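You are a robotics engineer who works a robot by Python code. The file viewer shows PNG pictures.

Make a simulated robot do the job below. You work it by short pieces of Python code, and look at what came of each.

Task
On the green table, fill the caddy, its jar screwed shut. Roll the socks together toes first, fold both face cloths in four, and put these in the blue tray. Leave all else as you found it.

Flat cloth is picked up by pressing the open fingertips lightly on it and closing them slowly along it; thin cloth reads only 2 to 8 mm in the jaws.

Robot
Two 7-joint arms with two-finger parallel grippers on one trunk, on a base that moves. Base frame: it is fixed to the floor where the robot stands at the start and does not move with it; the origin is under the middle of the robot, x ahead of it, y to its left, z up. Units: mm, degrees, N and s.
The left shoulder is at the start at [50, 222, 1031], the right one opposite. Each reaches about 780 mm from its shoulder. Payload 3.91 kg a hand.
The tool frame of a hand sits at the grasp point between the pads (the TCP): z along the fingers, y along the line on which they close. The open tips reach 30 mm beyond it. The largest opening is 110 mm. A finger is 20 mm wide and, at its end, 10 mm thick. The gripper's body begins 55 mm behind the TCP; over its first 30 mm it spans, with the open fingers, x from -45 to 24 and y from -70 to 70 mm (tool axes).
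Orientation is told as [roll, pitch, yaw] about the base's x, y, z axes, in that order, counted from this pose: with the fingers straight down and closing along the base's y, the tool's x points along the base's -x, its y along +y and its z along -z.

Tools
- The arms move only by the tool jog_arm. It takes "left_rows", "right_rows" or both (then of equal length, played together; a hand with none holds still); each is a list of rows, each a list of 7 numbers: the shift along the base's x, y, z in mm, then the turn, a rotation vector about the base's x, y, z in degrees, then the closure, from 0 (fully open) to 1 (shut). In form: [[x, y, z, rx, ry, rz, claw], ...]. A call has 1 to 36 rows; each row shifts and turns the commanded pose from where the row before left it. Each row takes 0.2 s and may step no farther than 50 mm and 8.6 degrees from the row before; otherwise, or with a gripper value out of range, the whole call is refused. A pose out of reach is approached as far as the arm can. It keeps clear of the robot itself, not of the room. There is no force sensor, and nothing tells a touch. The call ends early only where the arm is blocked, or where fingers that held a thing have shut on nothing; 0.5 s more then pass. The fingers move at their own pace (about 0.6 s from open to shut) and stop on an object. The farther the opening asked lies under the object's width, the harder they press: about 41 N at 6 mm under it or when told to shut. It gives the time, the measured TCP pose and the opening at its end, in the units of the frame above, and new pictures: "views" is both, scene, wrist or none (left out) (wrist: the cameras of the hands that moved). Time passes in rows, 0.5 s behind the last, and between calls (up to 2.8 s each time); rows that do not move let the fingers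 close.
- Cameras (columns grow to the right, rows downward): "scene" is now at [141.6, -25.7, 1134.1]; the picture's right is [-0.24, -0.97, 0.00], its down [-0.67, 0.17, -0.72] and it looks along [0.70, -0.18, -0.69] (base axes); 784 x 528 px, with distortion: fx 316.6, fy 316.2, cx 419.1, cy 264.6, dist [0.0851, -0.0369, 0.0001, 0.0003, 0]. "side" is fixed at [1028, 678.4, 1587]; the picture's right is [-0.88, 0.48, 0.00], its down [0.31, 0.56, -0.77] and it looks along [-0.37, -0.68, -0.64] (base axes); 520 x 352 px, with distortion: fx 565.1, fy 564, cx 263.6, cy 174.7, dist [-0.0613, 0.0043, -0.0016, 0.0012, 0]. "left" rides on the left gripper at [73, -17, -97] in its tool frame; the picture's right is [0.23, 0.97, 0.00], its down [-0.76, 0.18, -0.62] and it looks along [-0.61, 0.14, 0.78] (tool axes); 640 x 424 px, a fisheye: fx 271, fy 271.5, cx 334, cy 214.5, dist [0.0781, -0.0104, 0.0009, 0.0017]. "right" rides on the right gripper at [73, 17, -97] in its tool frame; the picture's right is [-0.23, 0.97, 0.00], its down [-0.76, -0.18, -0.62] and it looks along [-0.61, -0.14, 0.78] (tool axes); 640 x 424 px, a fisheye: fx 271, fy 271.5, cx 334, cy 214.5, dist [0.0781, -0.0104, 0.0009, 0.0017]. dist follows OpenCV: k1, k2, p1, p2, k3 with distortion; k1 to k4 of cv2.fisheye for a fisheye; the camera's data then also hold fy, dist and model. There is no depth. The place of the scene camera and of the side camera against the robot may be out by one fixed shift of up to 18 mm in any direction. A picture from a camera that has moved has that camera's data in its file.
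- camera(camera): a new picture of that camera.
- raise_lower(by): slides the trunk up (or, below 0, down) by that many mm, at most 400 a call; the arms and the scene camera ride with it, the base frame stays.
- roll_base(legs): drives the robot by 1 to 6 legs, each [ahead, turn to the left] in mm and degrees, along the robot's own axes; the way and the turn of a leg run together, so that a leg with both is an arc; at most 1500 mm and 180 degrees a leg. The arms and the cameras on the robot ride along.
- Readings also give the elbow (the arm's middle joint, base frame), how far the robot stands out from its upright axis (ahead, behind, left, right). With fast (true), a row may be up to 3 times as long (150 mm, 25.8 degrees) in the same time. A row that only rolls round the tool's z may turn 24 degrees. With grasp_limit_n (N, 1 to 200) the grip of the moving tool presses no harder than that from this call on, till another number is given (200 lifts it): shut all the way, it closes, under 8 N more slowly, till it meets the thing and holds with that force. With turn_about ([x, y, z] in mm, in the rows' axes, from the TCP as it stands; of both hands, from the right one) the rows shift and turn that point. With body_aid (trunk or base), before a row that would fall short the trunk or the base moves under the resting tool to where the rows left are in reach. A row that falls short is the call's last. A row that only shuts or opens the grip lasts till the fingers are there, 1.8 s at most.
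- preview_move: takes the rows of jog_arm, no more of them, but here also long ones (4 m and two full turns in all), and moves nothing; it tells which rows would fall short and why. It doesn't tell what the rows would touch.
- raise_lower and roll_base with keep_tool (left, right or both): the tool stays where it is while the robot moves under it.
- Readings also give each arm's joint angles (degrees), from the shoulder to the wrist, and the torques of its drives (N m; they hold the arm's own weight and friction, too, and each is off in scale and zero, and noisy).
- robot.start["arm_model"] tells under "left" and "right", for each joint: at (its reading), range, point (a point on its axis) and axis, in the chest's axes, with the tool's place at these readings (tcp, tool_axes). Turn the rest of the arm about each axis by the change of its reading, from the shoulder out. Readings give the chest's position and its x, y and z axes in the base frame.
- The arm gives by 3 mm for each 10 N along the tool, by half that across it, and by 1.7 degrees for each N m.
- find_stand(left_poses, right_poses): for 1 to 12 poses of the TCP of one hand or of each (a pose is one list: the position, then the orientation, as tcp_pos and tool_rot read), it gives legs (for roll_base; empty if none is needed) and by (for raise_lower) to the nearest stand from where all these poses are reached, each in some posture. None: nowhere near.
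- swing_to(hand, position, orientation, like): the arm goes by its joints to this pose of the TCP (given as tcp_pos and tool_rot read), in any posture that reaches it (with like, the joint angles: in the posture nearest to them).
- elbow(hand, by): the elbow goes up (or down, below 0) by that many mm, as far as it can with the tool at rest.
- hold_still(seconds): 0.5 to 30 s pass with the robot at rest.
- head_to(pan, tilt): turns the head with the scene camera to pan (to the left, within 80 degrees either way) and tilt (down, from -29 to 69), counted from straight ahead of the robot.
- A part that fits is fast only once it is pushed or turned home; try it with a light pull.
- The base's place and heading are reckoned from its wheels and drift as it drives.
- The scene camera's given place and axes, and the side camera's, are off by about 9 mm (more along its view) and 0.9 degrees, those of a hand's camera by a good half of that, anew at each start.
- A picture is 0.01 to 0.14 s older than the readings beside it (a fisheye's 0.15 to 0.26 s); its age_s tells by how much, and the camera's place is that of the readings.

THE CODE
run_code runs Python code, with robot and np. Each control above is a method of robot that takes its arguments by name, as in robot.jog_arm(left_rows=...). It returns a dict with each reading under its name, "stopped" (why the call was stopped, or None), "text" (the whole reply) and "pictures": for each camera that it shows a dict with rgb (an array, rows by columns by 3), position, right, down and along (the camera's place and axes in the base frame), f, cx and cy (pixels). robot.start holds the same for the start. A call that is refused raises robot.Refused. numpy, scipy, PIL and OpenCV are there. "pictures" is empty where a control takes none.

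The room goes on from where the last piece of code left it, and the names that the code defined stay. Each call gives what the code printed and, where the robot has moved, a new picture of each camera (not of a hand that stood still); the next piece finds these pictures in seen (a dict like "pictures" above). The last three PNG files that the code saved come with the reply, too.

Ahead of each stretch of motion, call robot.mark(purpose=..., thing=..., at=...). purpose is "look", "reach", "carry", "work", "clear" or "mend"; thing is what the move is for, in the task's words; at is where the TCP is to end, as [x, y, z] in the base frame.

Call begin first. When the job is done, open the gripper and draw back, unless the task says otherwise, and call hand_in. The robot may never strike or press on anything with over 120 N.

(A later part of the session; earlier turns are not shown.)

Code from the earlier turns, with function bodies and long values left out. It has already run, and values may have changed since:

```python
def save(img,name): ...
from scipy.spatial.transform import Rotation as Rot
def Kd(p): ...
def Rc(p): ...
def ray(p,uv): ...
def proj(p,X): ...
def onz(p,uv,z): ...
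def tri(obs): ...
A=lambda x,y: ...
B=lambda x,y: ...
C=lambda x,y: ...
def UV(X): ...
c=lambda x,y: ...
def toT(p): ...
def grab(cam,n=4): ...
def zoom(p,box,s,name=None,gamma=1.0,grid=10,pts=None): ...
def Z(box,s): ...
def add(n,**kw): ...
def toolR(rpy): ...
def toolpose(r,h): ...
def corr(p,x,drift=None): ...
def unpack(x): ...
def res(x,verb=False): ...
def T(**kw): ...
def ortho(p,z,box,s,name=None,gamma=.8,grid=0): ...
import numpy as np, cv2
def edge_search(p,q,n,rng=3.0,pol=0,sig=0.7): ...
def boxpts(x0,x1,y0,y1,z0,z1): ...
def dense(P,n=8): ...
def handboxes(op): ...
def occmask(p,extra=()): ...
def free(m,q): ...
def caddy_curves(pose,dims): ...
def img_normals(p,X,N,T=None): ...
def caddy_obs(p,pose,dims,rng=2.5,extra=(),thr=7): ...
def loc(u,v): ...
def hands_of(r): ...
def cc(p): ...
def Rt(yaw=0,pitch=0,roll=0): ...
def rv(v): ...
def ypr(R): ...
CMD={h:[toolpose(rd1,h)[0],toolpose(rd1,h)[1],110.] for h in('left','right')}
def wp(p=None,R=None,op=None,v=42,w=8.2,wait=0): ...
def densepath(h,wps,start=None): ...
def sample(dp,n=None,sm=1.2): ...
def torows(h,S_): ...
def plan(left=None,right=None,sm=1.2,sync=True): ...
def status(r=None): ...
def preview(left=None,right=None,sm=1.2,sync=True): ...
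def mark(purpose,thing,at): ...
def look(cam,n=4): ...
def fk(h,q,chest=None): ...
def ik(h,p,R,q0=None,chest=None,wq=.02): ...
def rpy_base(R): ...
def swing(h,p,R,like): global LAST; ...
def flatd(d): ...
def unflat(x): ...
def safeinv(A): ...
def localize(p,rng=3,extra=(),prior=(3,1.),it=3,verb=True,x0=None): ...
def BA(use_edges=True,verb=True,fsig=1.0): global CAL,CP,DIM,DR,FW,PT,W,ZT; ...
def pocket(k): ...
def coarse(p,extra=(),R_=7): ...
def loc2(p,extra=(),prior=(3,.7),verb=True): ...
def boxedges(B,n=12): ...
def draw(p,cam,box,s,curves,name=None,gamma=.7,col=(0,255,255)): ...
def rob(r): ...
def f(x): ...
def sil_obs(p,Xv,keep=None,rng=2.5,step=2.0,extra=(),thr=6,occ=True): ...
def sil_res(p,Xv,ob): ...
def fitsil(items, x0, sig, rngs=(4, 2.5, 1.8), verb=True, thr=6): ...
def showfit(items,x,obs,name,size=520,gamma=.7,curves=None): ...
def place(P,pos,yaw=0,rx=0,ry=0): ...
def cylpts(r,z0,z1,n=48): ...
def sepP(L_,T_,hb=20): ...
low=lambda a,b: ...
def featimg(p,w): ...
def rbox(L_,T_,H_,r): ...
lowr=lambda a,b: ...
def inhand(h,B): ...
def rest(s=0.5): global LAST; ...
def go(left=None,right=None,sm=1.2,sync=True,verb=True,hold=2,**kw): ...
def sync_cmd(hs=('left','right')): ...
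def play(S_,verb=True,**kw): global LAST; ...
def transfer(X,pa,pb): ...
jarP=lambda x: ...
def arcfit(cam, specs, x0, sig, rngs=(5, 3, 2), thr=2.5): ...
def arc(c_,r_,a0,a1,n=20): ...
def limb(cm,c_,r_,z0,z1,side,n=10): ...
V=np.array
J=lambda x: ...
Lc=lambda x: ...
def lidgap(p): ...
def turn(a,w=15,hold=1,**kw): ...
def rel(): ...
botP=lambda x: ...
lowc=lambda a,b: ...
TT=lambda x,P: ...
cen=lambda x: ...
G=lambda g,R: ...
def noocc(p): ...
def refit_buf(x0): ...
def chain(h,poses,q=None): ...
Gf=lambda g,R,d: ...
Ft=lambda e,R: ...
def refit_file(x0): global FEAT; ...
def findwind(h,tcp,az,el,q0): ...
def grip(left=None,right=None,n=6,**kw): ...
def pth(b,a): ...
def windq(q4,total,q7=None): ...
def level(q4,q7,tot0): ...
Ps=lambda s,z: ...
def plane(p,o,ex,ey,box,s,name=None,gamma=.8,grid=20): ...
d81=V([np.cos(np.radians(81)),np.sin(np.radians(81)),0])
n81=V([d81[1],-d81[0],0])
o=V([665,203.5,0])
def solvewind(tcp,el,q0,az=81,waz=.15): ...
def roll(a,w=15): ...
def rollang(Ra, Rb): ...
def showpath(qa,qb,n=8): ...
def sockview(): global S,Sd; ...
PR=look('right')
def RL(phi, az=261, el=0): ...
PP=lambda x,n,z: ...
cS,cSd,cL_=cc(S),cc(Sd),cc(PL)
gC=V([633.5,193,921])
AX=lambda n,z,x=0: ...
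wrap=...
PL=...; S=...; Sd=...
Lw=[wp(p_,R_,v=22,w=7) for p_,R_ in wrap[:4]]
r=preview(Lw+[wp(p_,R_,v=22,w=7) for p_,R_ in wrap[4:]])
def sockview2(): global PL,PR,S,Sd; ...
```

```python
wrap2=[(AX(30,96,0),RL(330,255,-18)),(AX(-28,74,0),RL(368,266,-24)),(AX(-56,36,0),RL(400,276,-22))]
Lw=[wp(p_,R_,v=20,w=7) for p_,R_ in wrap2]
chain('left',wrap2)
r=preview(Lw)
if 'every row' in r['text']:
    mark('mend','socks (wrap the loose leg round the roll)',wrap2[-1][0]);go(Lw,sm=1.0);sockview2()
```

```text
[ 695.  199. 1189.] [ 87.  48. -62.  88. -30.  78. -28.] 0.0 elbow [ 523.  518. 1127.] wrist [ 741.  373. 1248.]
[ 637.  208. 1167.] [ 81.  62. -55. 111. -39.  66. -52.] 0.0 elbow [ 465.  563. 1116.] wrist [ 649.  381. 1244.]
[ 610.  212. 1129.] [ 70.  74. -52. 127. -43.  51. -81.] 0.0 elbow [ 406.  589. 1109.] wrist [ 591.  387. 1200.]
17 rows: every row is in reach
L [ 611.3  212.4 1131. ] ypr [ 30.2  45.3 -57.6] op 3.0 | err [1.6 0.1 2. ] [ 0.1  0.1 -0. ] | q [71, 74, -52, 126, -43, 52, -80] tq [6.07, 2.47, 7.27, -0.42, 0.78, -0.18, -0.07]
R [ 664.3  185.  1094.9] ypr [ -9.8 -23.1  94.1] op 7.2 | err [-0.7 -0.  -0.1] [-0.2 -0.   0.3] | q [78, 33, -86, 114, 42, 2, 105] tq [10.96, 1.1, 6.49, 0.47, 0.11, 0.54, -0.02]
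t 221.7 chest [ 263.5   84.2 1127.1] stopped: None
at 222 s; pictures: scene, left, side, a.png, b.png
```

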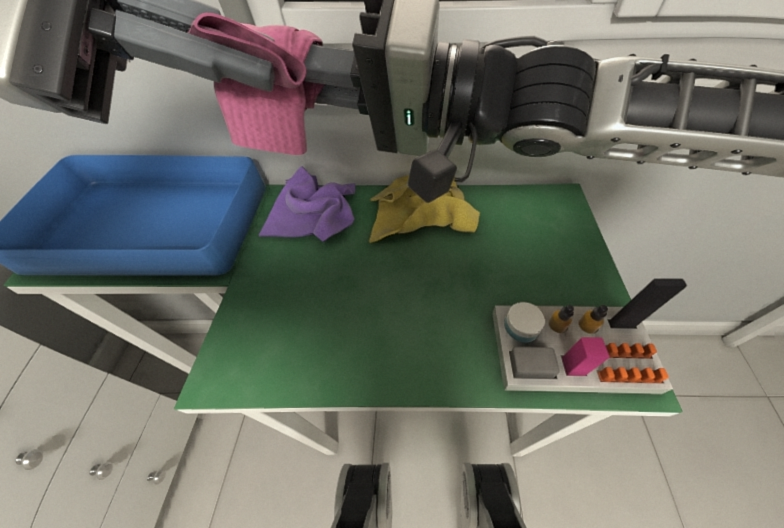

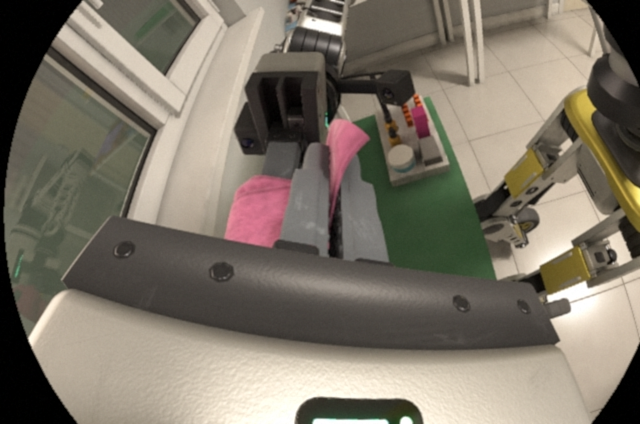

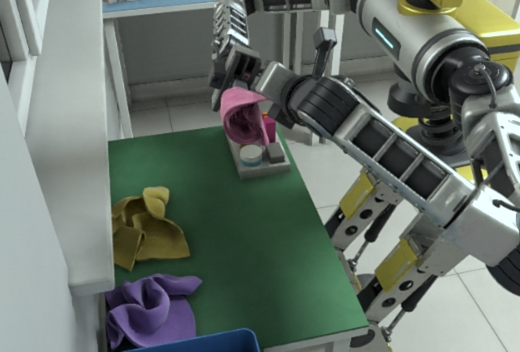

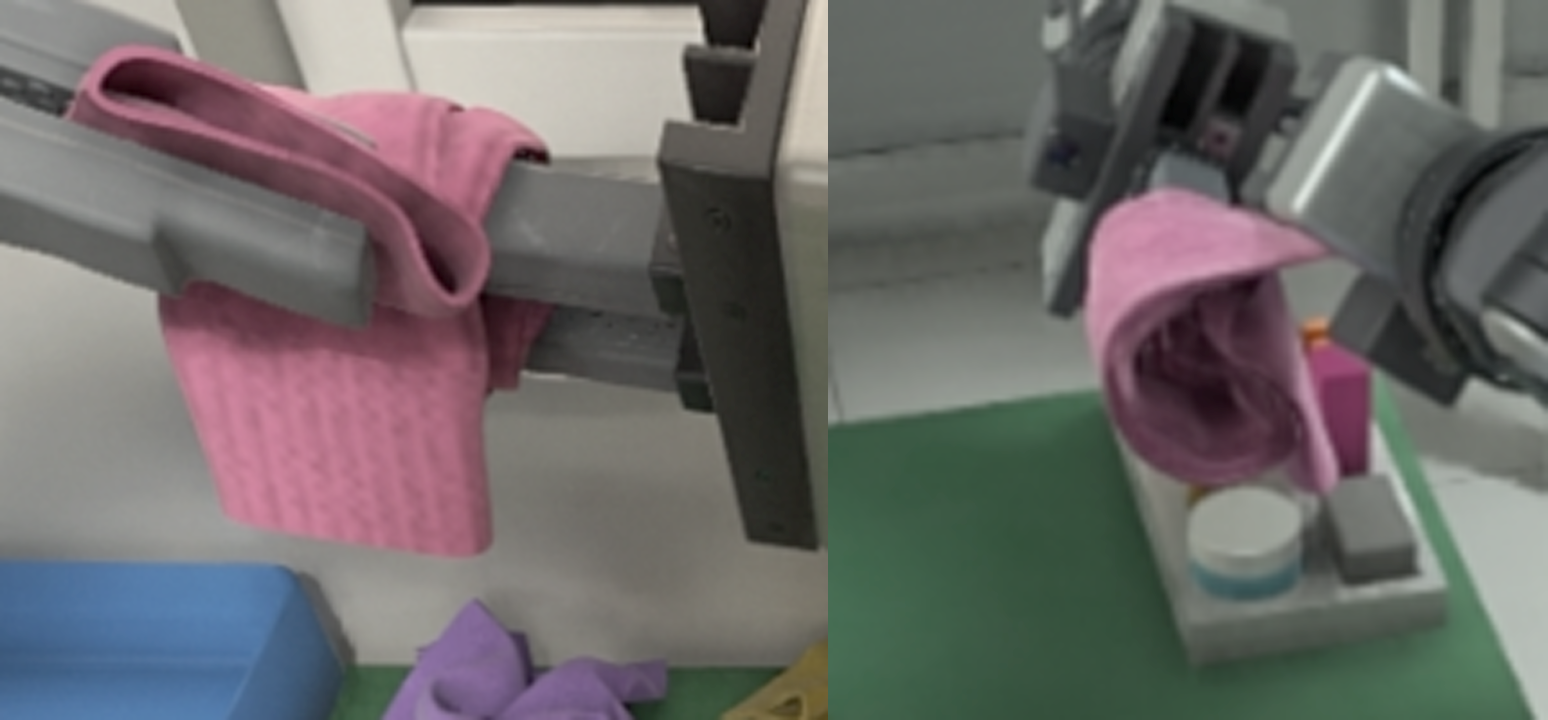

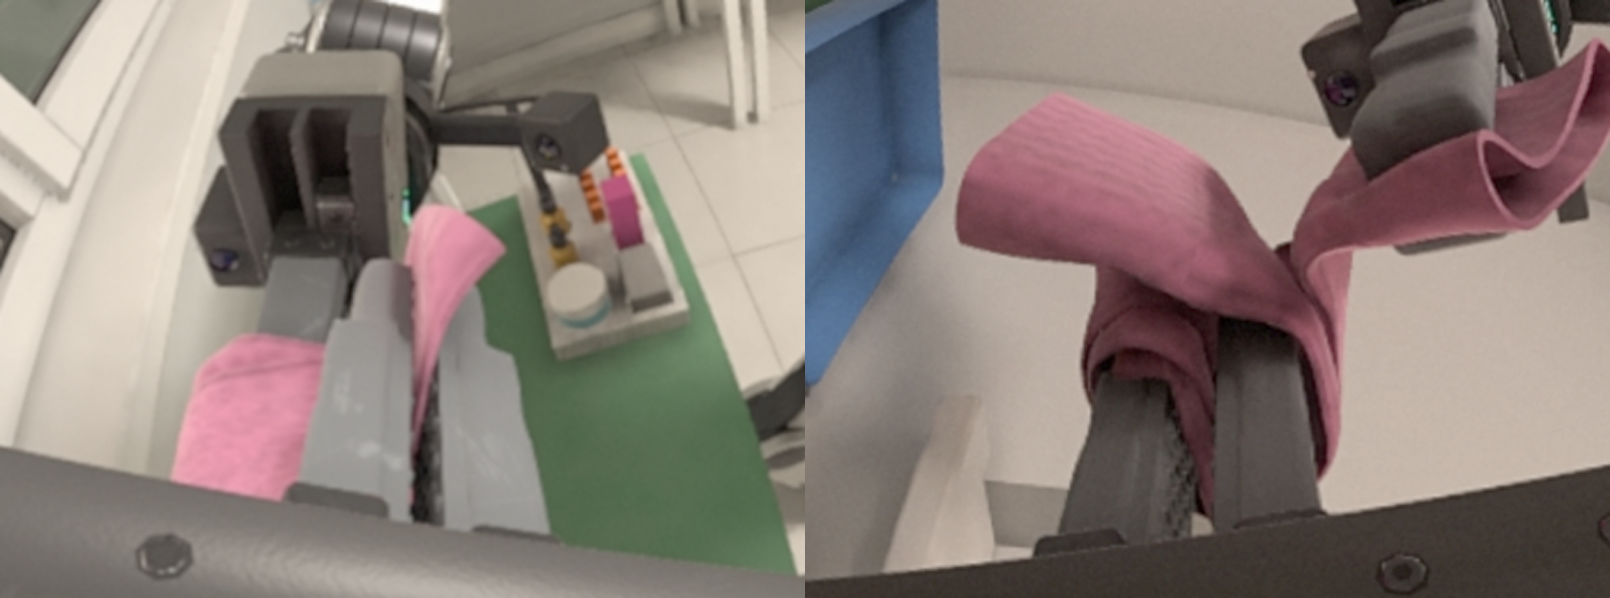

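```python
p0,R0,_=CMD['left']
Lw=[wp(p0+V([0,0,-2.5]),op=20,v=2.5),wp(AX(-88,14,-4),RL(402,276,-22),26,v=16),wp(AX(-95,50,-45),RL(385,270,-35),60),wp(AX(-40,85,-40),RL(362,262,-70),96),wp(AX(-4,80,-26),Rt(261),96)]
print(np.round(Rot.from_matrix(RL(360,261,-89.9)@Rt(261).T).as_rotvec(degrees=True)))
chain('left',[(w['p'],w['R']) for w in Lw[1:4]]+[(AX(-4,80,-26),RL(360,261,-89.9)),(AX(-4,8,-26),RL(360,261,-89.9))])
def Rq(az,tilt):  # camera on the -v side
    return RL(360,az,-89.999)
chain('left',[((800,420,950),Rt(81)),((865,502,800),rv([0,-33,0])@Rt(90))],np.r_[88,70,-91,118,-92,88,-42])
chain('left',[((800,420,950),Rt(261)),((865,502,800),rv([0,-33,0])@Rt(270))],np.r_[88,70,-91,118,-92,88,138])
```

```text
[  -0.   -0. -180.]
[ 579.  221. 1107.] [ 66.  83. -53. 133. -38.  47. -90.] 0.0 elbow [ 365.  600. 1117.] wrist [ 560.  396. 1178.]
[ 578.  263. 1143.] [ 79.  78. -51. 123. -39.  72. -65.] 0.0 elbow [ 388.  595. 1126.] wrist [ 578.  418. 1252.]
[ 632.  249. 1178.] [108.  48. -67. 102. -56. 105. -33.] 0.0 elbow [ 512.  518. 1198.] wrist [ 641.  314. 1357.]
[ 665.  230. 1173.] [116.  35. -79.  93. -65. 113. -33.] 0.0 elbow [ 541.  461. 1242.] wrist [ 665.  230. 1363.]
[ 665.  230. 1101.] [109.  39. -82. 103. -71. 105. -31.] 0.0 elbow [ 543.  478. 1209.] wrist [ 665.  230. 1291.]
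[800 420 950] [ 91.  48. -89.  71. -90.  92. -76.] 0.0 elbow [ 527.  514. 1132.] wrist [ 800.  420. 1140.]
[865 502 800] [  69.   54.  -90.   64. -104.   38.  -73.] 0.0 elbow [ 493.  535. 1059.] wrist [762. 502. 959.]
[800 420 950] [ 91.  48. -89.  71. -90.  92. 104.] 0.0 elbow [ 527.  514. 1132.] wrist [ 800.  420. 1140.]
[865 502 800] [  69.   54.  -89.   64. -104.   38.  107.] 0.0 elbow [ 493.  535. 1059.] wrist [762. 502. 959.]
at 222 s; pictures: none, as the robot has not moved
```

```python
RG=RL(360,261,-70)
Lw=[wp(p0+V([0,0,-2.5]),op=20,v=2.5),wp(AX(-88,14,-4),RL(402,276,-22),26,v=16),wp(AX(-88,45,-48),RL(385,270,-38),60),wp(AX(-30,75,-58),RL(363,262,-66),96),wp(AX(-6,68,-52),RG,98)]
r=preview(Lw)
if 'every row' in r['text']:
    mark('reach','sock roll (open end)',Lw[-1]['p']);go(Lw,sm=1.0);sockview2()
    plane(cc(S),o-25*n81,-d81,(0,0,1),(-110,110,1000,1150),4,'c.png')
```

```text
12 rows: every row is in reach
L [ 668.6  256.4 1162.9] ypr [81.3 20.1  0.3] op 98.0 | err [1.4 0.6 1.9] [-0.1  0.3  0.2] | q [104, 46, -67, 96, -61, 106, -38] tq [9.25, -0.47, 7.68, -1.14, 0.18, -0.26, -0.12]
R [ 664.9  185.  1095.1] ypr [ -9.9 -23.   94.1] op 7.2 | err [-0.1 -0.   0.1] [-0.2  0.1  0.2] | q [78, 33, -86, 114, 42, 2, 104] tq [11.1, 0.64, 6.15, 1.79, 0.04, 0.9, -0.08]
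t 224.9 chest [ 263.4   84.4 1130.3] stopped: None
at 225 s; pictures: scene, left, side, a.png, b.png, c.png
```

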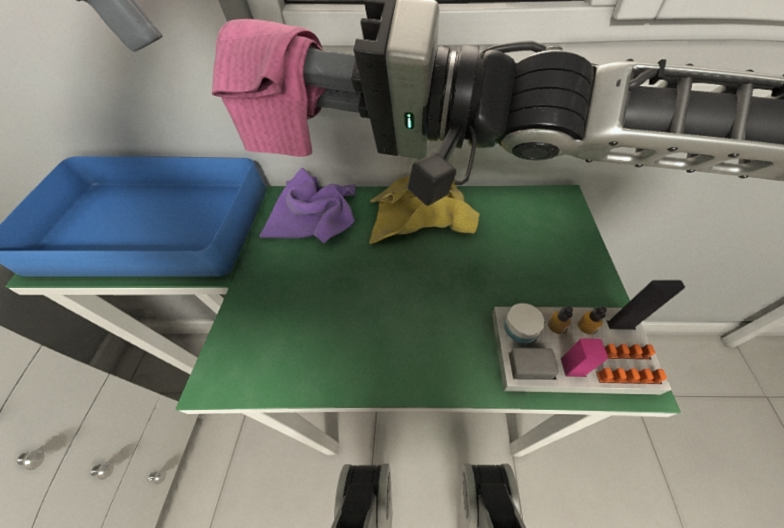

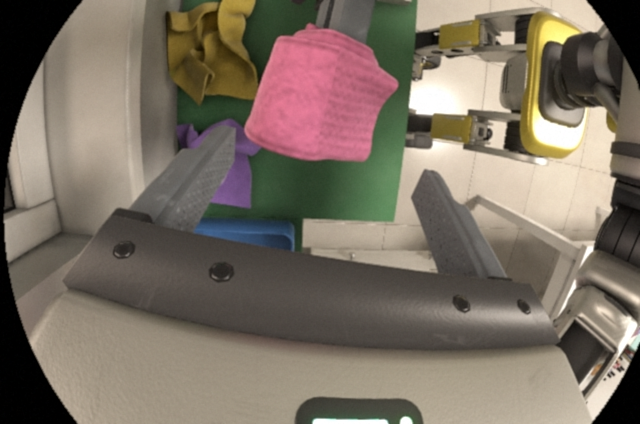

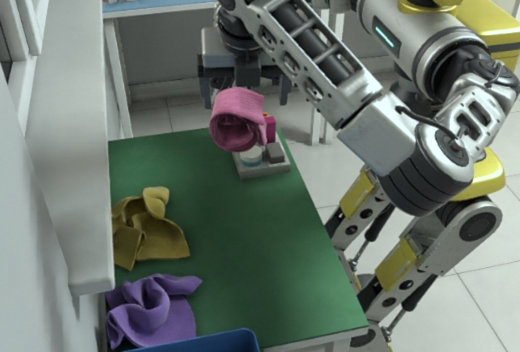

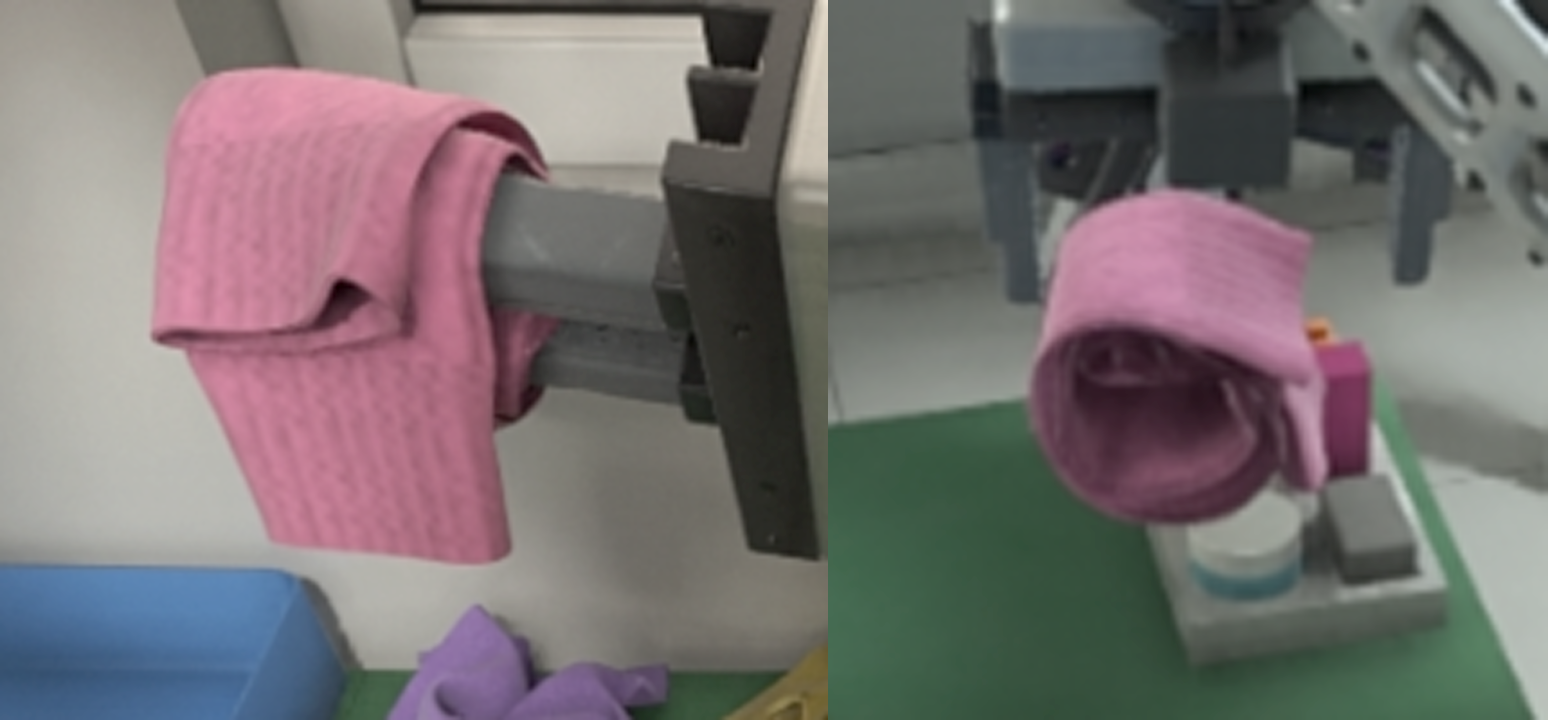

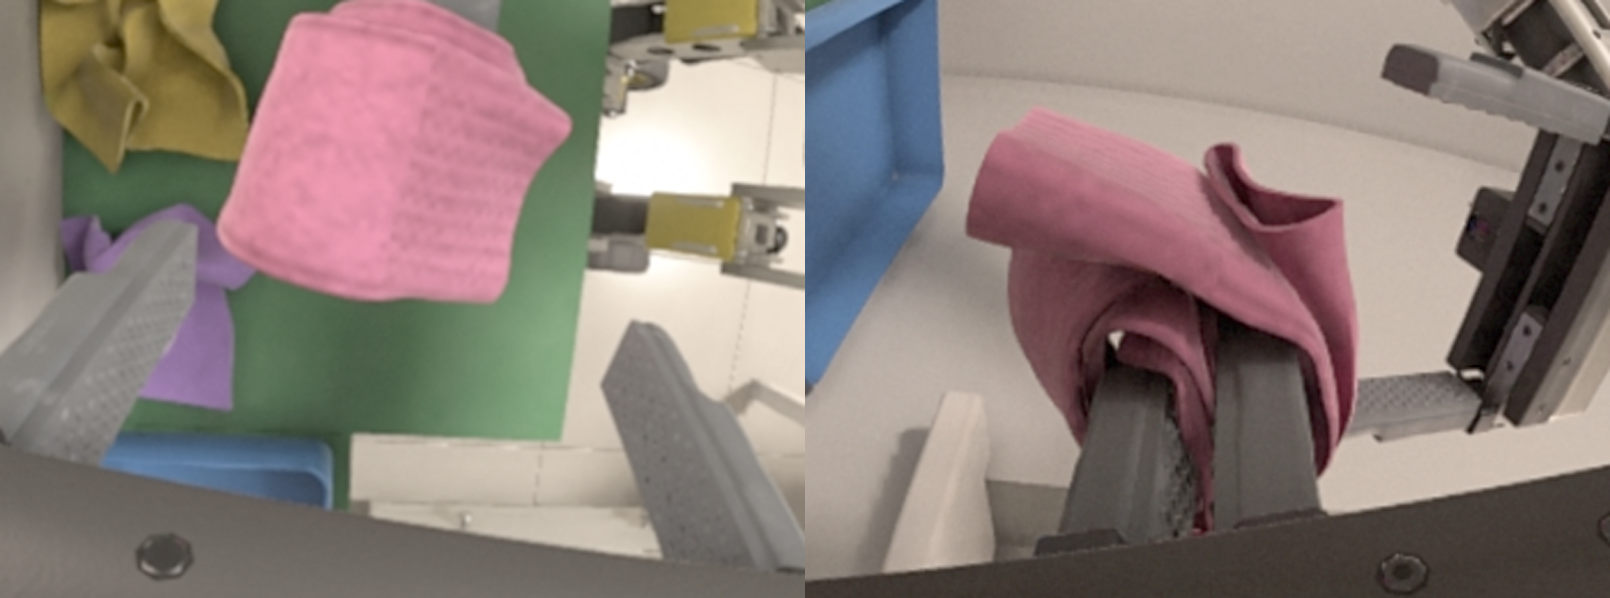

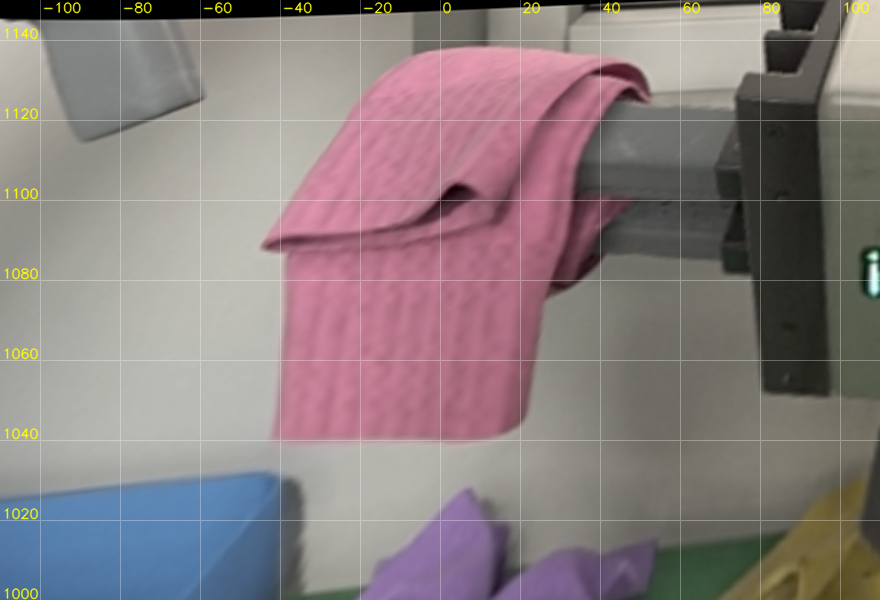

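```python
cS,cSd,cL_=cc(S),cc(Sd),cc(PL)
def xn(X): return 'x %.0f n %.0f z %.0f'%(-(X-o)@d81,(X-o)@n81,X[2])
zs=lambda x,y:(170+x/3.6,y/3.6); zd=lambda x,y:(170+(x-828)/(720/140),50+y/(720/140)); zl=lambda x,y:(150+x/2.3,30+y/2.3)
X,e=tri([(cS,zs(153,338)),(cL_,zl(497,300)),(cSd,zd(1305,382))]);print('B cuff corner',xn(X),e)
X,e=tri([(cL_,zl(220,235)),(cSd,zd(1033,385))]);print('far rim',xn(X),e)
X,e=tri([(cL_,zl(360,299)),(cSd,zd(1150,325))]);print('top rim',xn(X),e)
X,e=tri([(cS,zs(272,543)),(cSd,zd(1318,490))]);print('A cuff corner',xn(X),e)
X,e=tri([(cS,zs(343,280)),(cL_,zl(570,127)),(cSd,zd(1312,238))]);print('B cuff peak',xn(X),e)
plane(cSd,o+42*d81,-n81,(0,0,1),(-70,70,1010,1160),5,'a.png',gamma=.6,grid=10)
plane(cL_,V([o[0],o[1],1112]),-n81,-d81,(-70,70,-80,60),5,'b.png',gamma=1,grid=10);
```

```text
B cuff corner x -39 n -32 z 1093 [[-1.4, -1.3], [-1.4, -1.9], [0.8, 0.4]]
far rim x -37 n 48 z 1096 [[-0.8, -0.2], [0.3, 0.1]]
top rim x -44 n 10 z 1120 [[-7.0, -1.5], [2.7, -0.1]]
A cuff corner x -32 n -36 z 1048 [[0.3, -0.4], [0.2, 0.2]]
B cuff peak x 12 n -37 z 1110 [[-1.6, -1.0], [0.6, -2.1], [-0.1, 0.7]]
at 225 s; pictures: a.png, b.png
```

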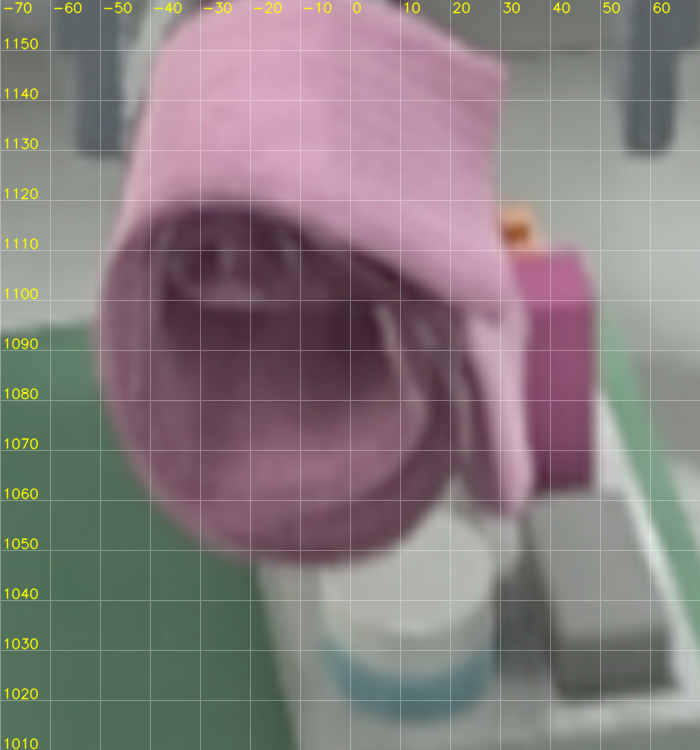

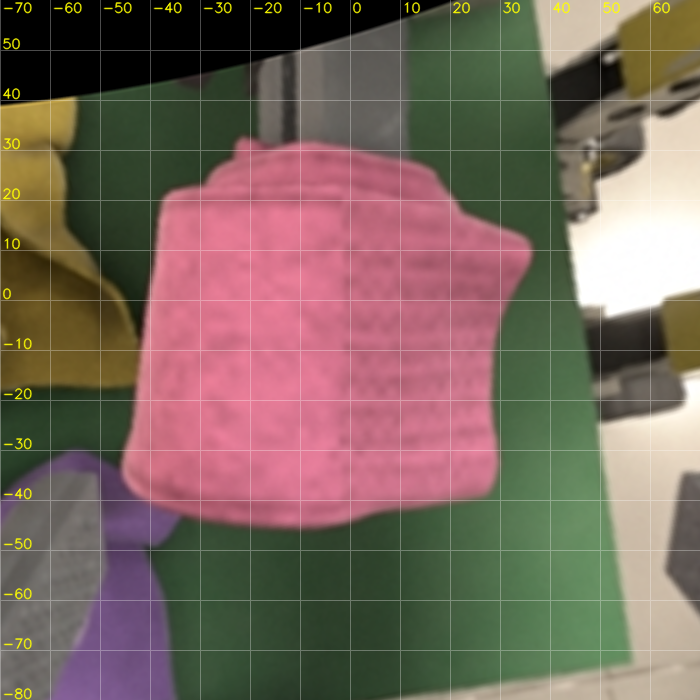

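```python
RG=RL(360,261,-80);gR=PP(-27.5,7,1094.5)
go(left=[wp(PP(-33,7,1128),RG,106,v=22),wp(gR,v=16)],sm=.8,hold=0,verb=False)
mark('work','sock roll (pinch its end)',gR)
go(left=[wp(op=0)],sm=.01,hold=0,grasp_limit_n=14)
sockview2()
```

```text
L [ 676.9  230.7 1095.9] ypr [81.   9.9  0.3] op 27.7 | err [0.7 1.2 1.4] [ 0.1  0.3 -0.1] | q [104, 43, -80, 101, -69, 100, -36] tq [9.75, -1.12, 8.7, -2.46, 0.01, -0.83, -0.07]
R [ 666.5  183.3 1095. ] ypr [-10.3 -23.2  94.1] op 7.2 | err [ 1.5 -1.7  0. ] [-0.3 -0.1 -0.2] | q [78, 33, -86, 114, 42, 2, 104] tq [10.23, -1.82, 5.97, 3.41, 0.07, 1.23, -0.02]
t 232.4 chest [ 263.5   84.1 1130.5] stopped: None
at 233 s; pictures: scene, left, side, a.png, b.png
```

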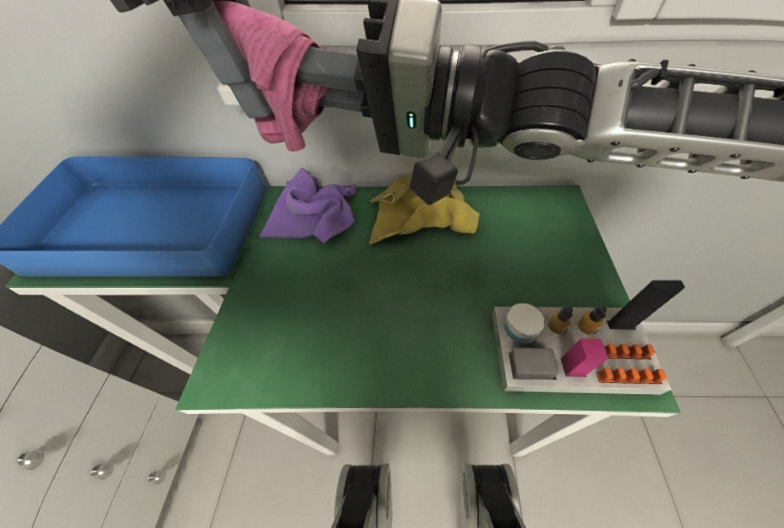

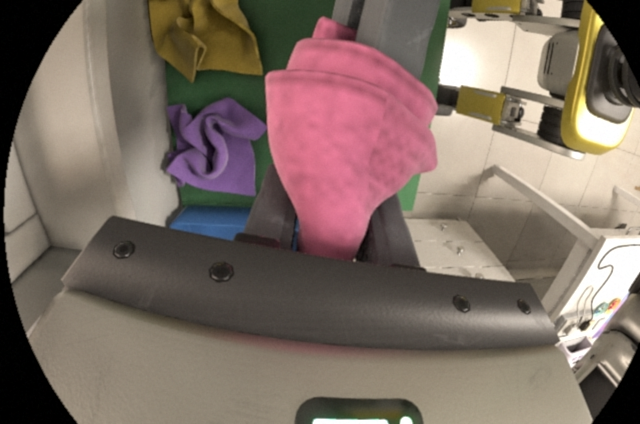

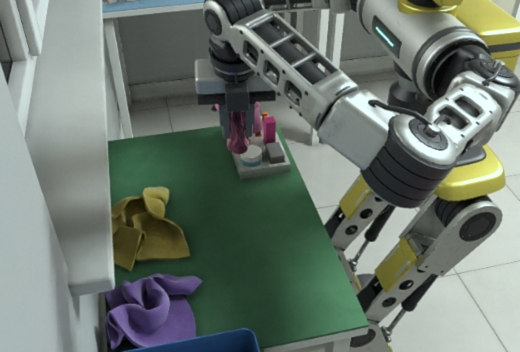

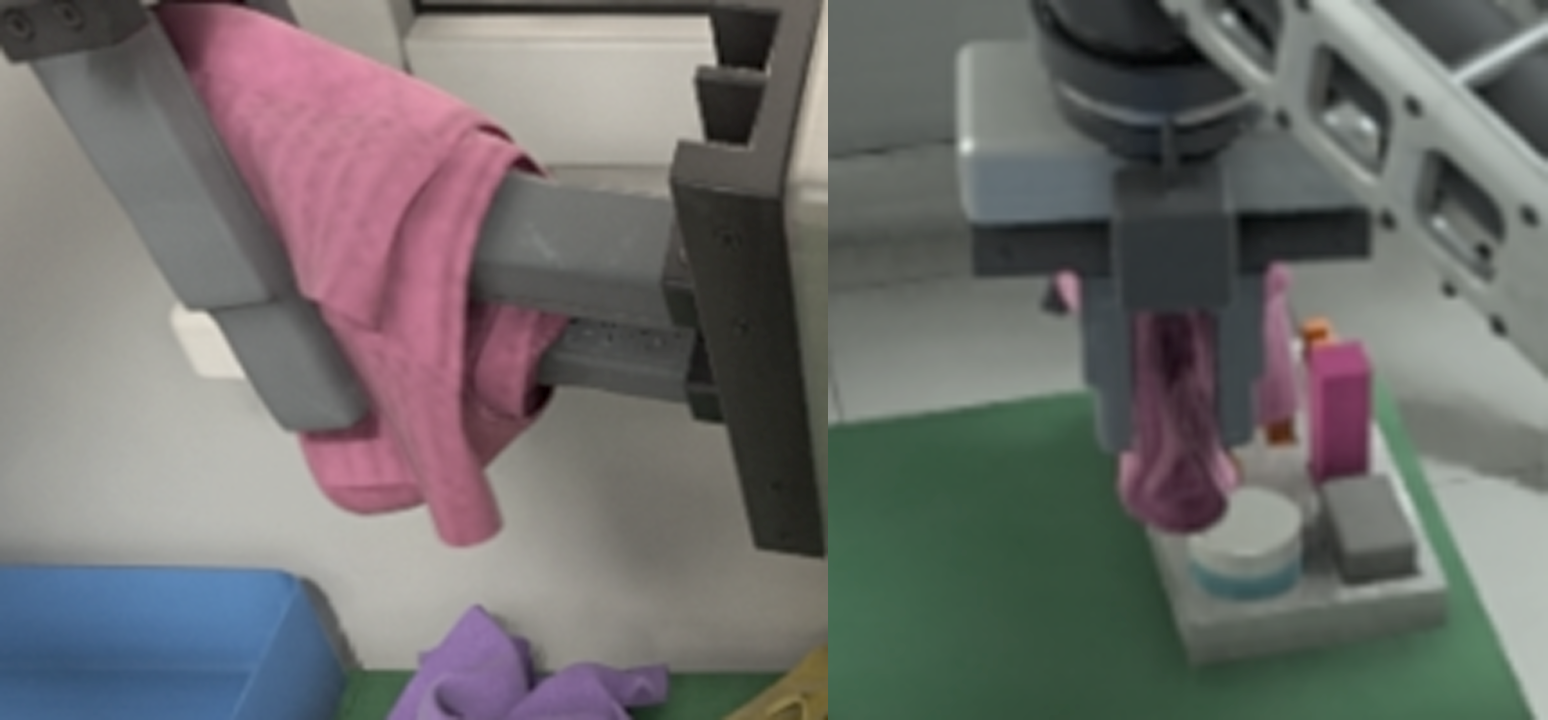

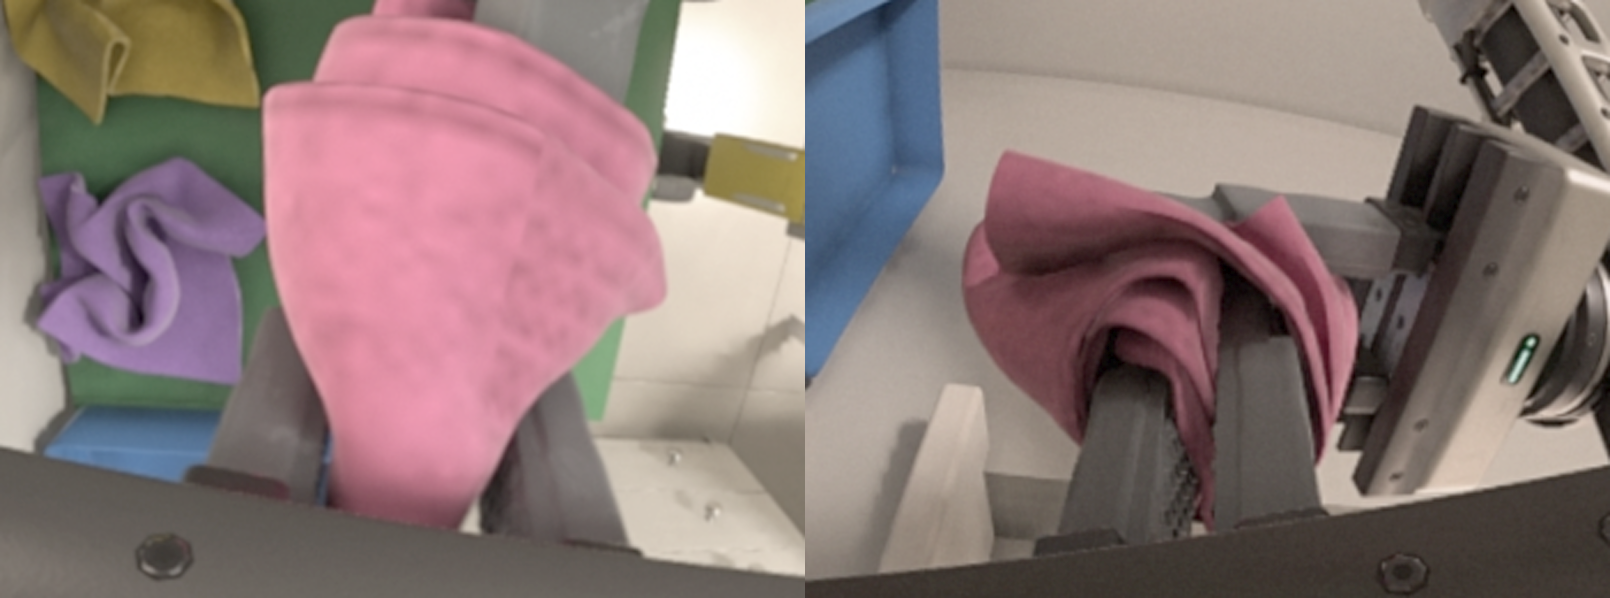

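```python
pR0,RR0,_=CMD['right'];zR=RR0[:,2]
mark('clear','sock roll (draw the right fingers out)',pR0-75*zR)
go(right=[wp(pR0-1.5*zR+[1,0,0],op=13,v=1),wp(pR0-12*zR+[3,0,0],v=4),wp(pR0-28*zR+[4,0,0],v=6)],sm=.5)
sockview2()
```

```text
L [ 677.6  229.7 1095.9] ypr [81.3 10.   0.3] op 14.1 | err [1.4 0.1 1.4] [0.  0.3 0.2] | q [104, 42, -79, 101, -69, 100, -36] tq [9.94, -0.81, 7.85, -1.75, 0.06, 0.01, 0.0]
R [ 664.4  156.9 1092.9] ypr [-10.1 -23.   94.2] op 12.5 | err [-0.5 -0.5 -0.1] [-0.1  0.   0. ] | q [80, 39, -89, 116, 43, 6, 105] tq [10.57, 0.5, 6.04, 1.41, 0.11, 0.78, -0.04]
t 235.7 chest [ 263.5   84.2 1130.5] stopped: None
at 237 s; pictures: scene, right, left, side, a.png, b.png
```

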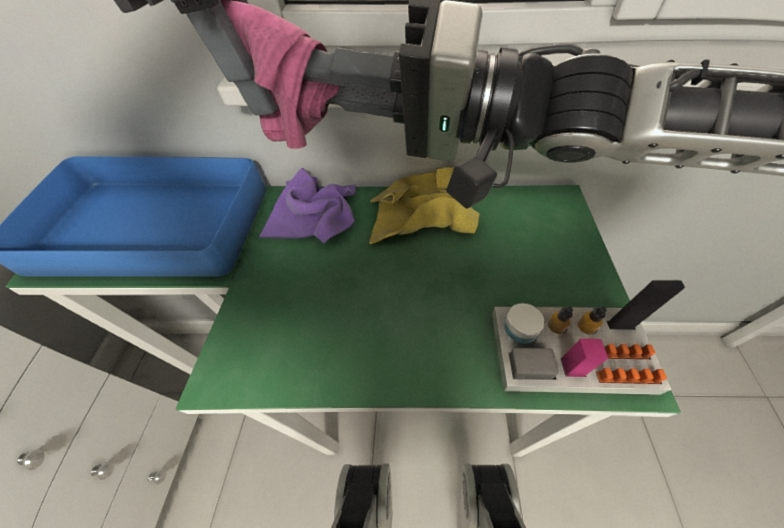

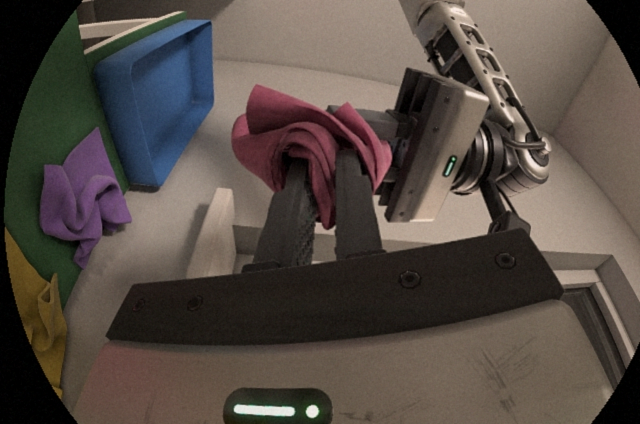

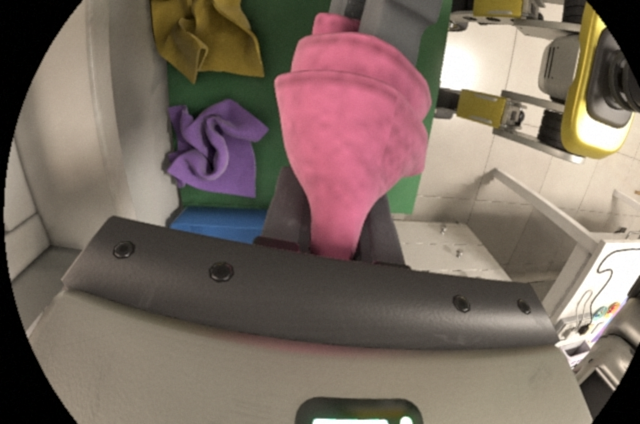

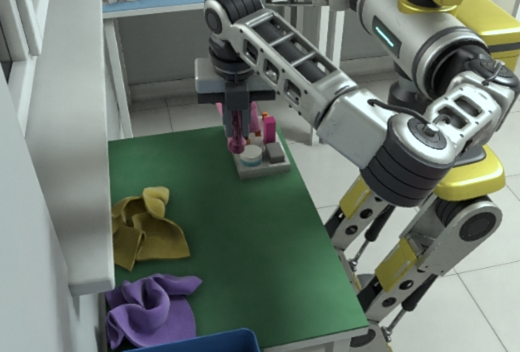

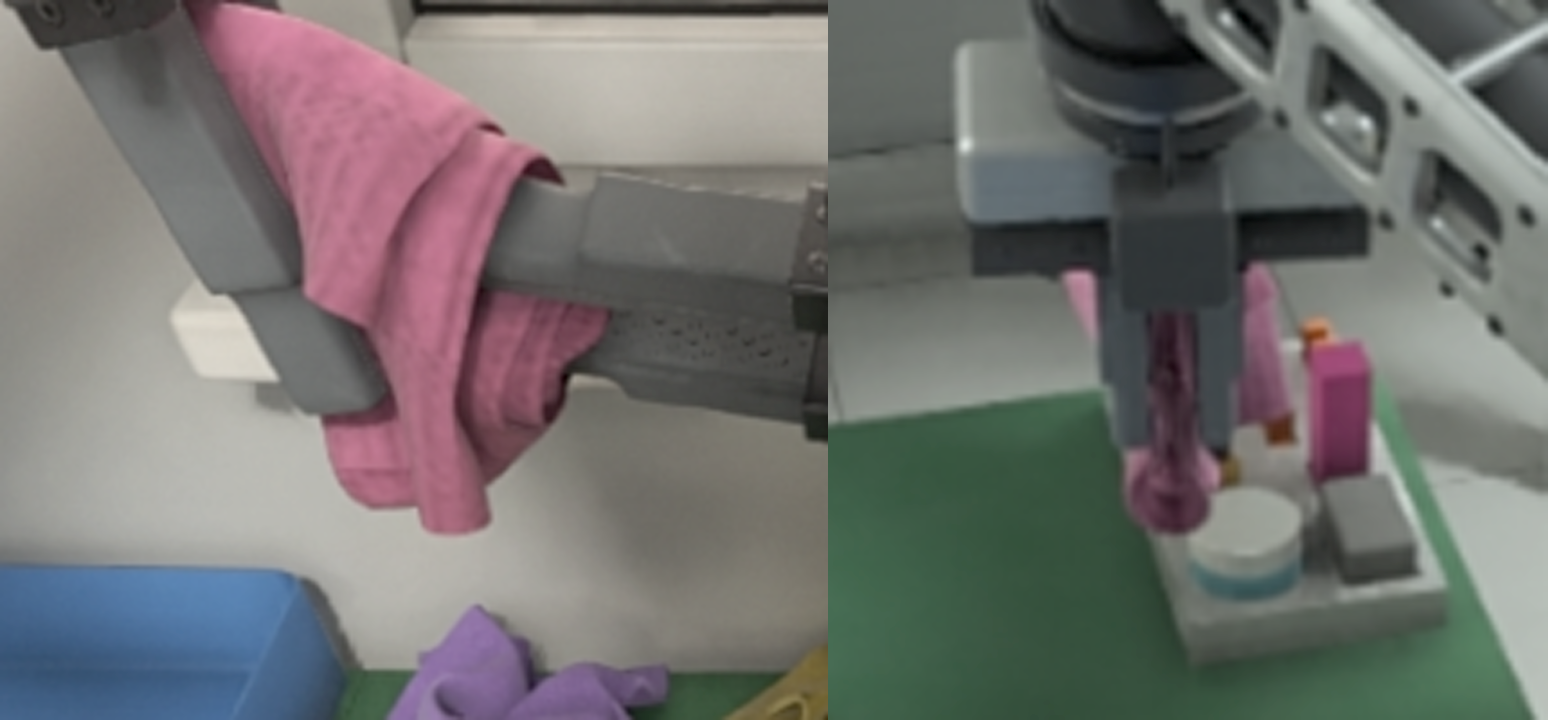

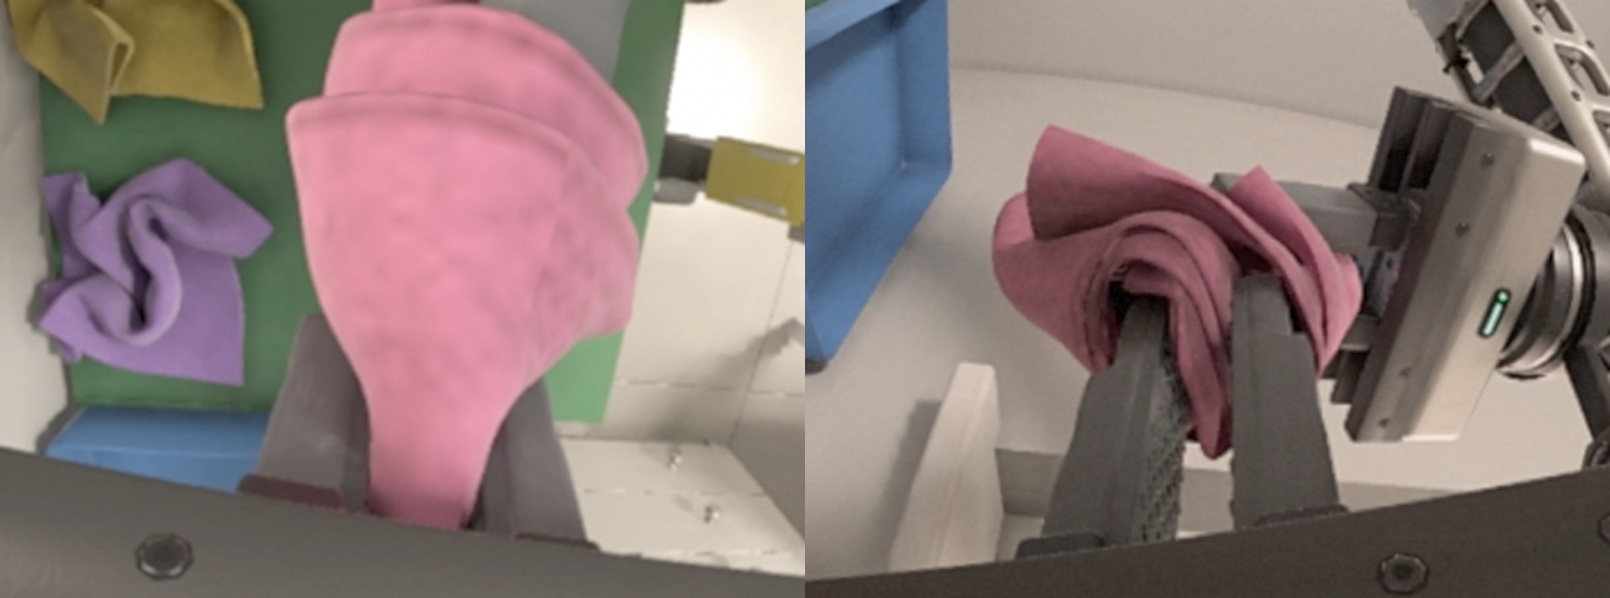

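```python
go(right=[wp(pR0-55*zR+[4,0,0],v=10),wp(pR0-95*zR+[2,0,0],op=30,v=25)],sm=.8)
sockview2()
cS,cSd,cR_=cc(S),cc(Sd),cc(PR)
a=ortho(cS,828,(660,980,380,800),2,grid=20,gamma=.7);b=ortho(cS,764,(660,980,380,800),2,grid=20,gamma=.7)
save(np.hstack([a,b]),'c.png')
```

```text
L [ 677.7  229.8 1095.8] ypr [81.3 10.   0.3] op 14.1 | err [1.4 0.2 1.3] [0.  0.3 0.2] | q [104, 42, -79, 101, -69, 100, -36] tq [10.28, -0.9, 7.95, -1.87, 0.11, -0.03, -0.07]
R [ 653.    90.5 1088.7] ypr [-10.2 -23.   94.2] op 30.0 | err [ 0.  -0.8  0.3] [-0.1  0.  -0.1] | q [87, 52, -98, 122, 40, 16, 109] tq [9.5, 0.43, 5.49, 1.54, 0.17, 0.82, 0.01]
t 241.1 chest [ 263.5   84.2 1130.5] stopped: None
at 242 s; pictures: scene, right, side, a.png, b.png, c.png
```

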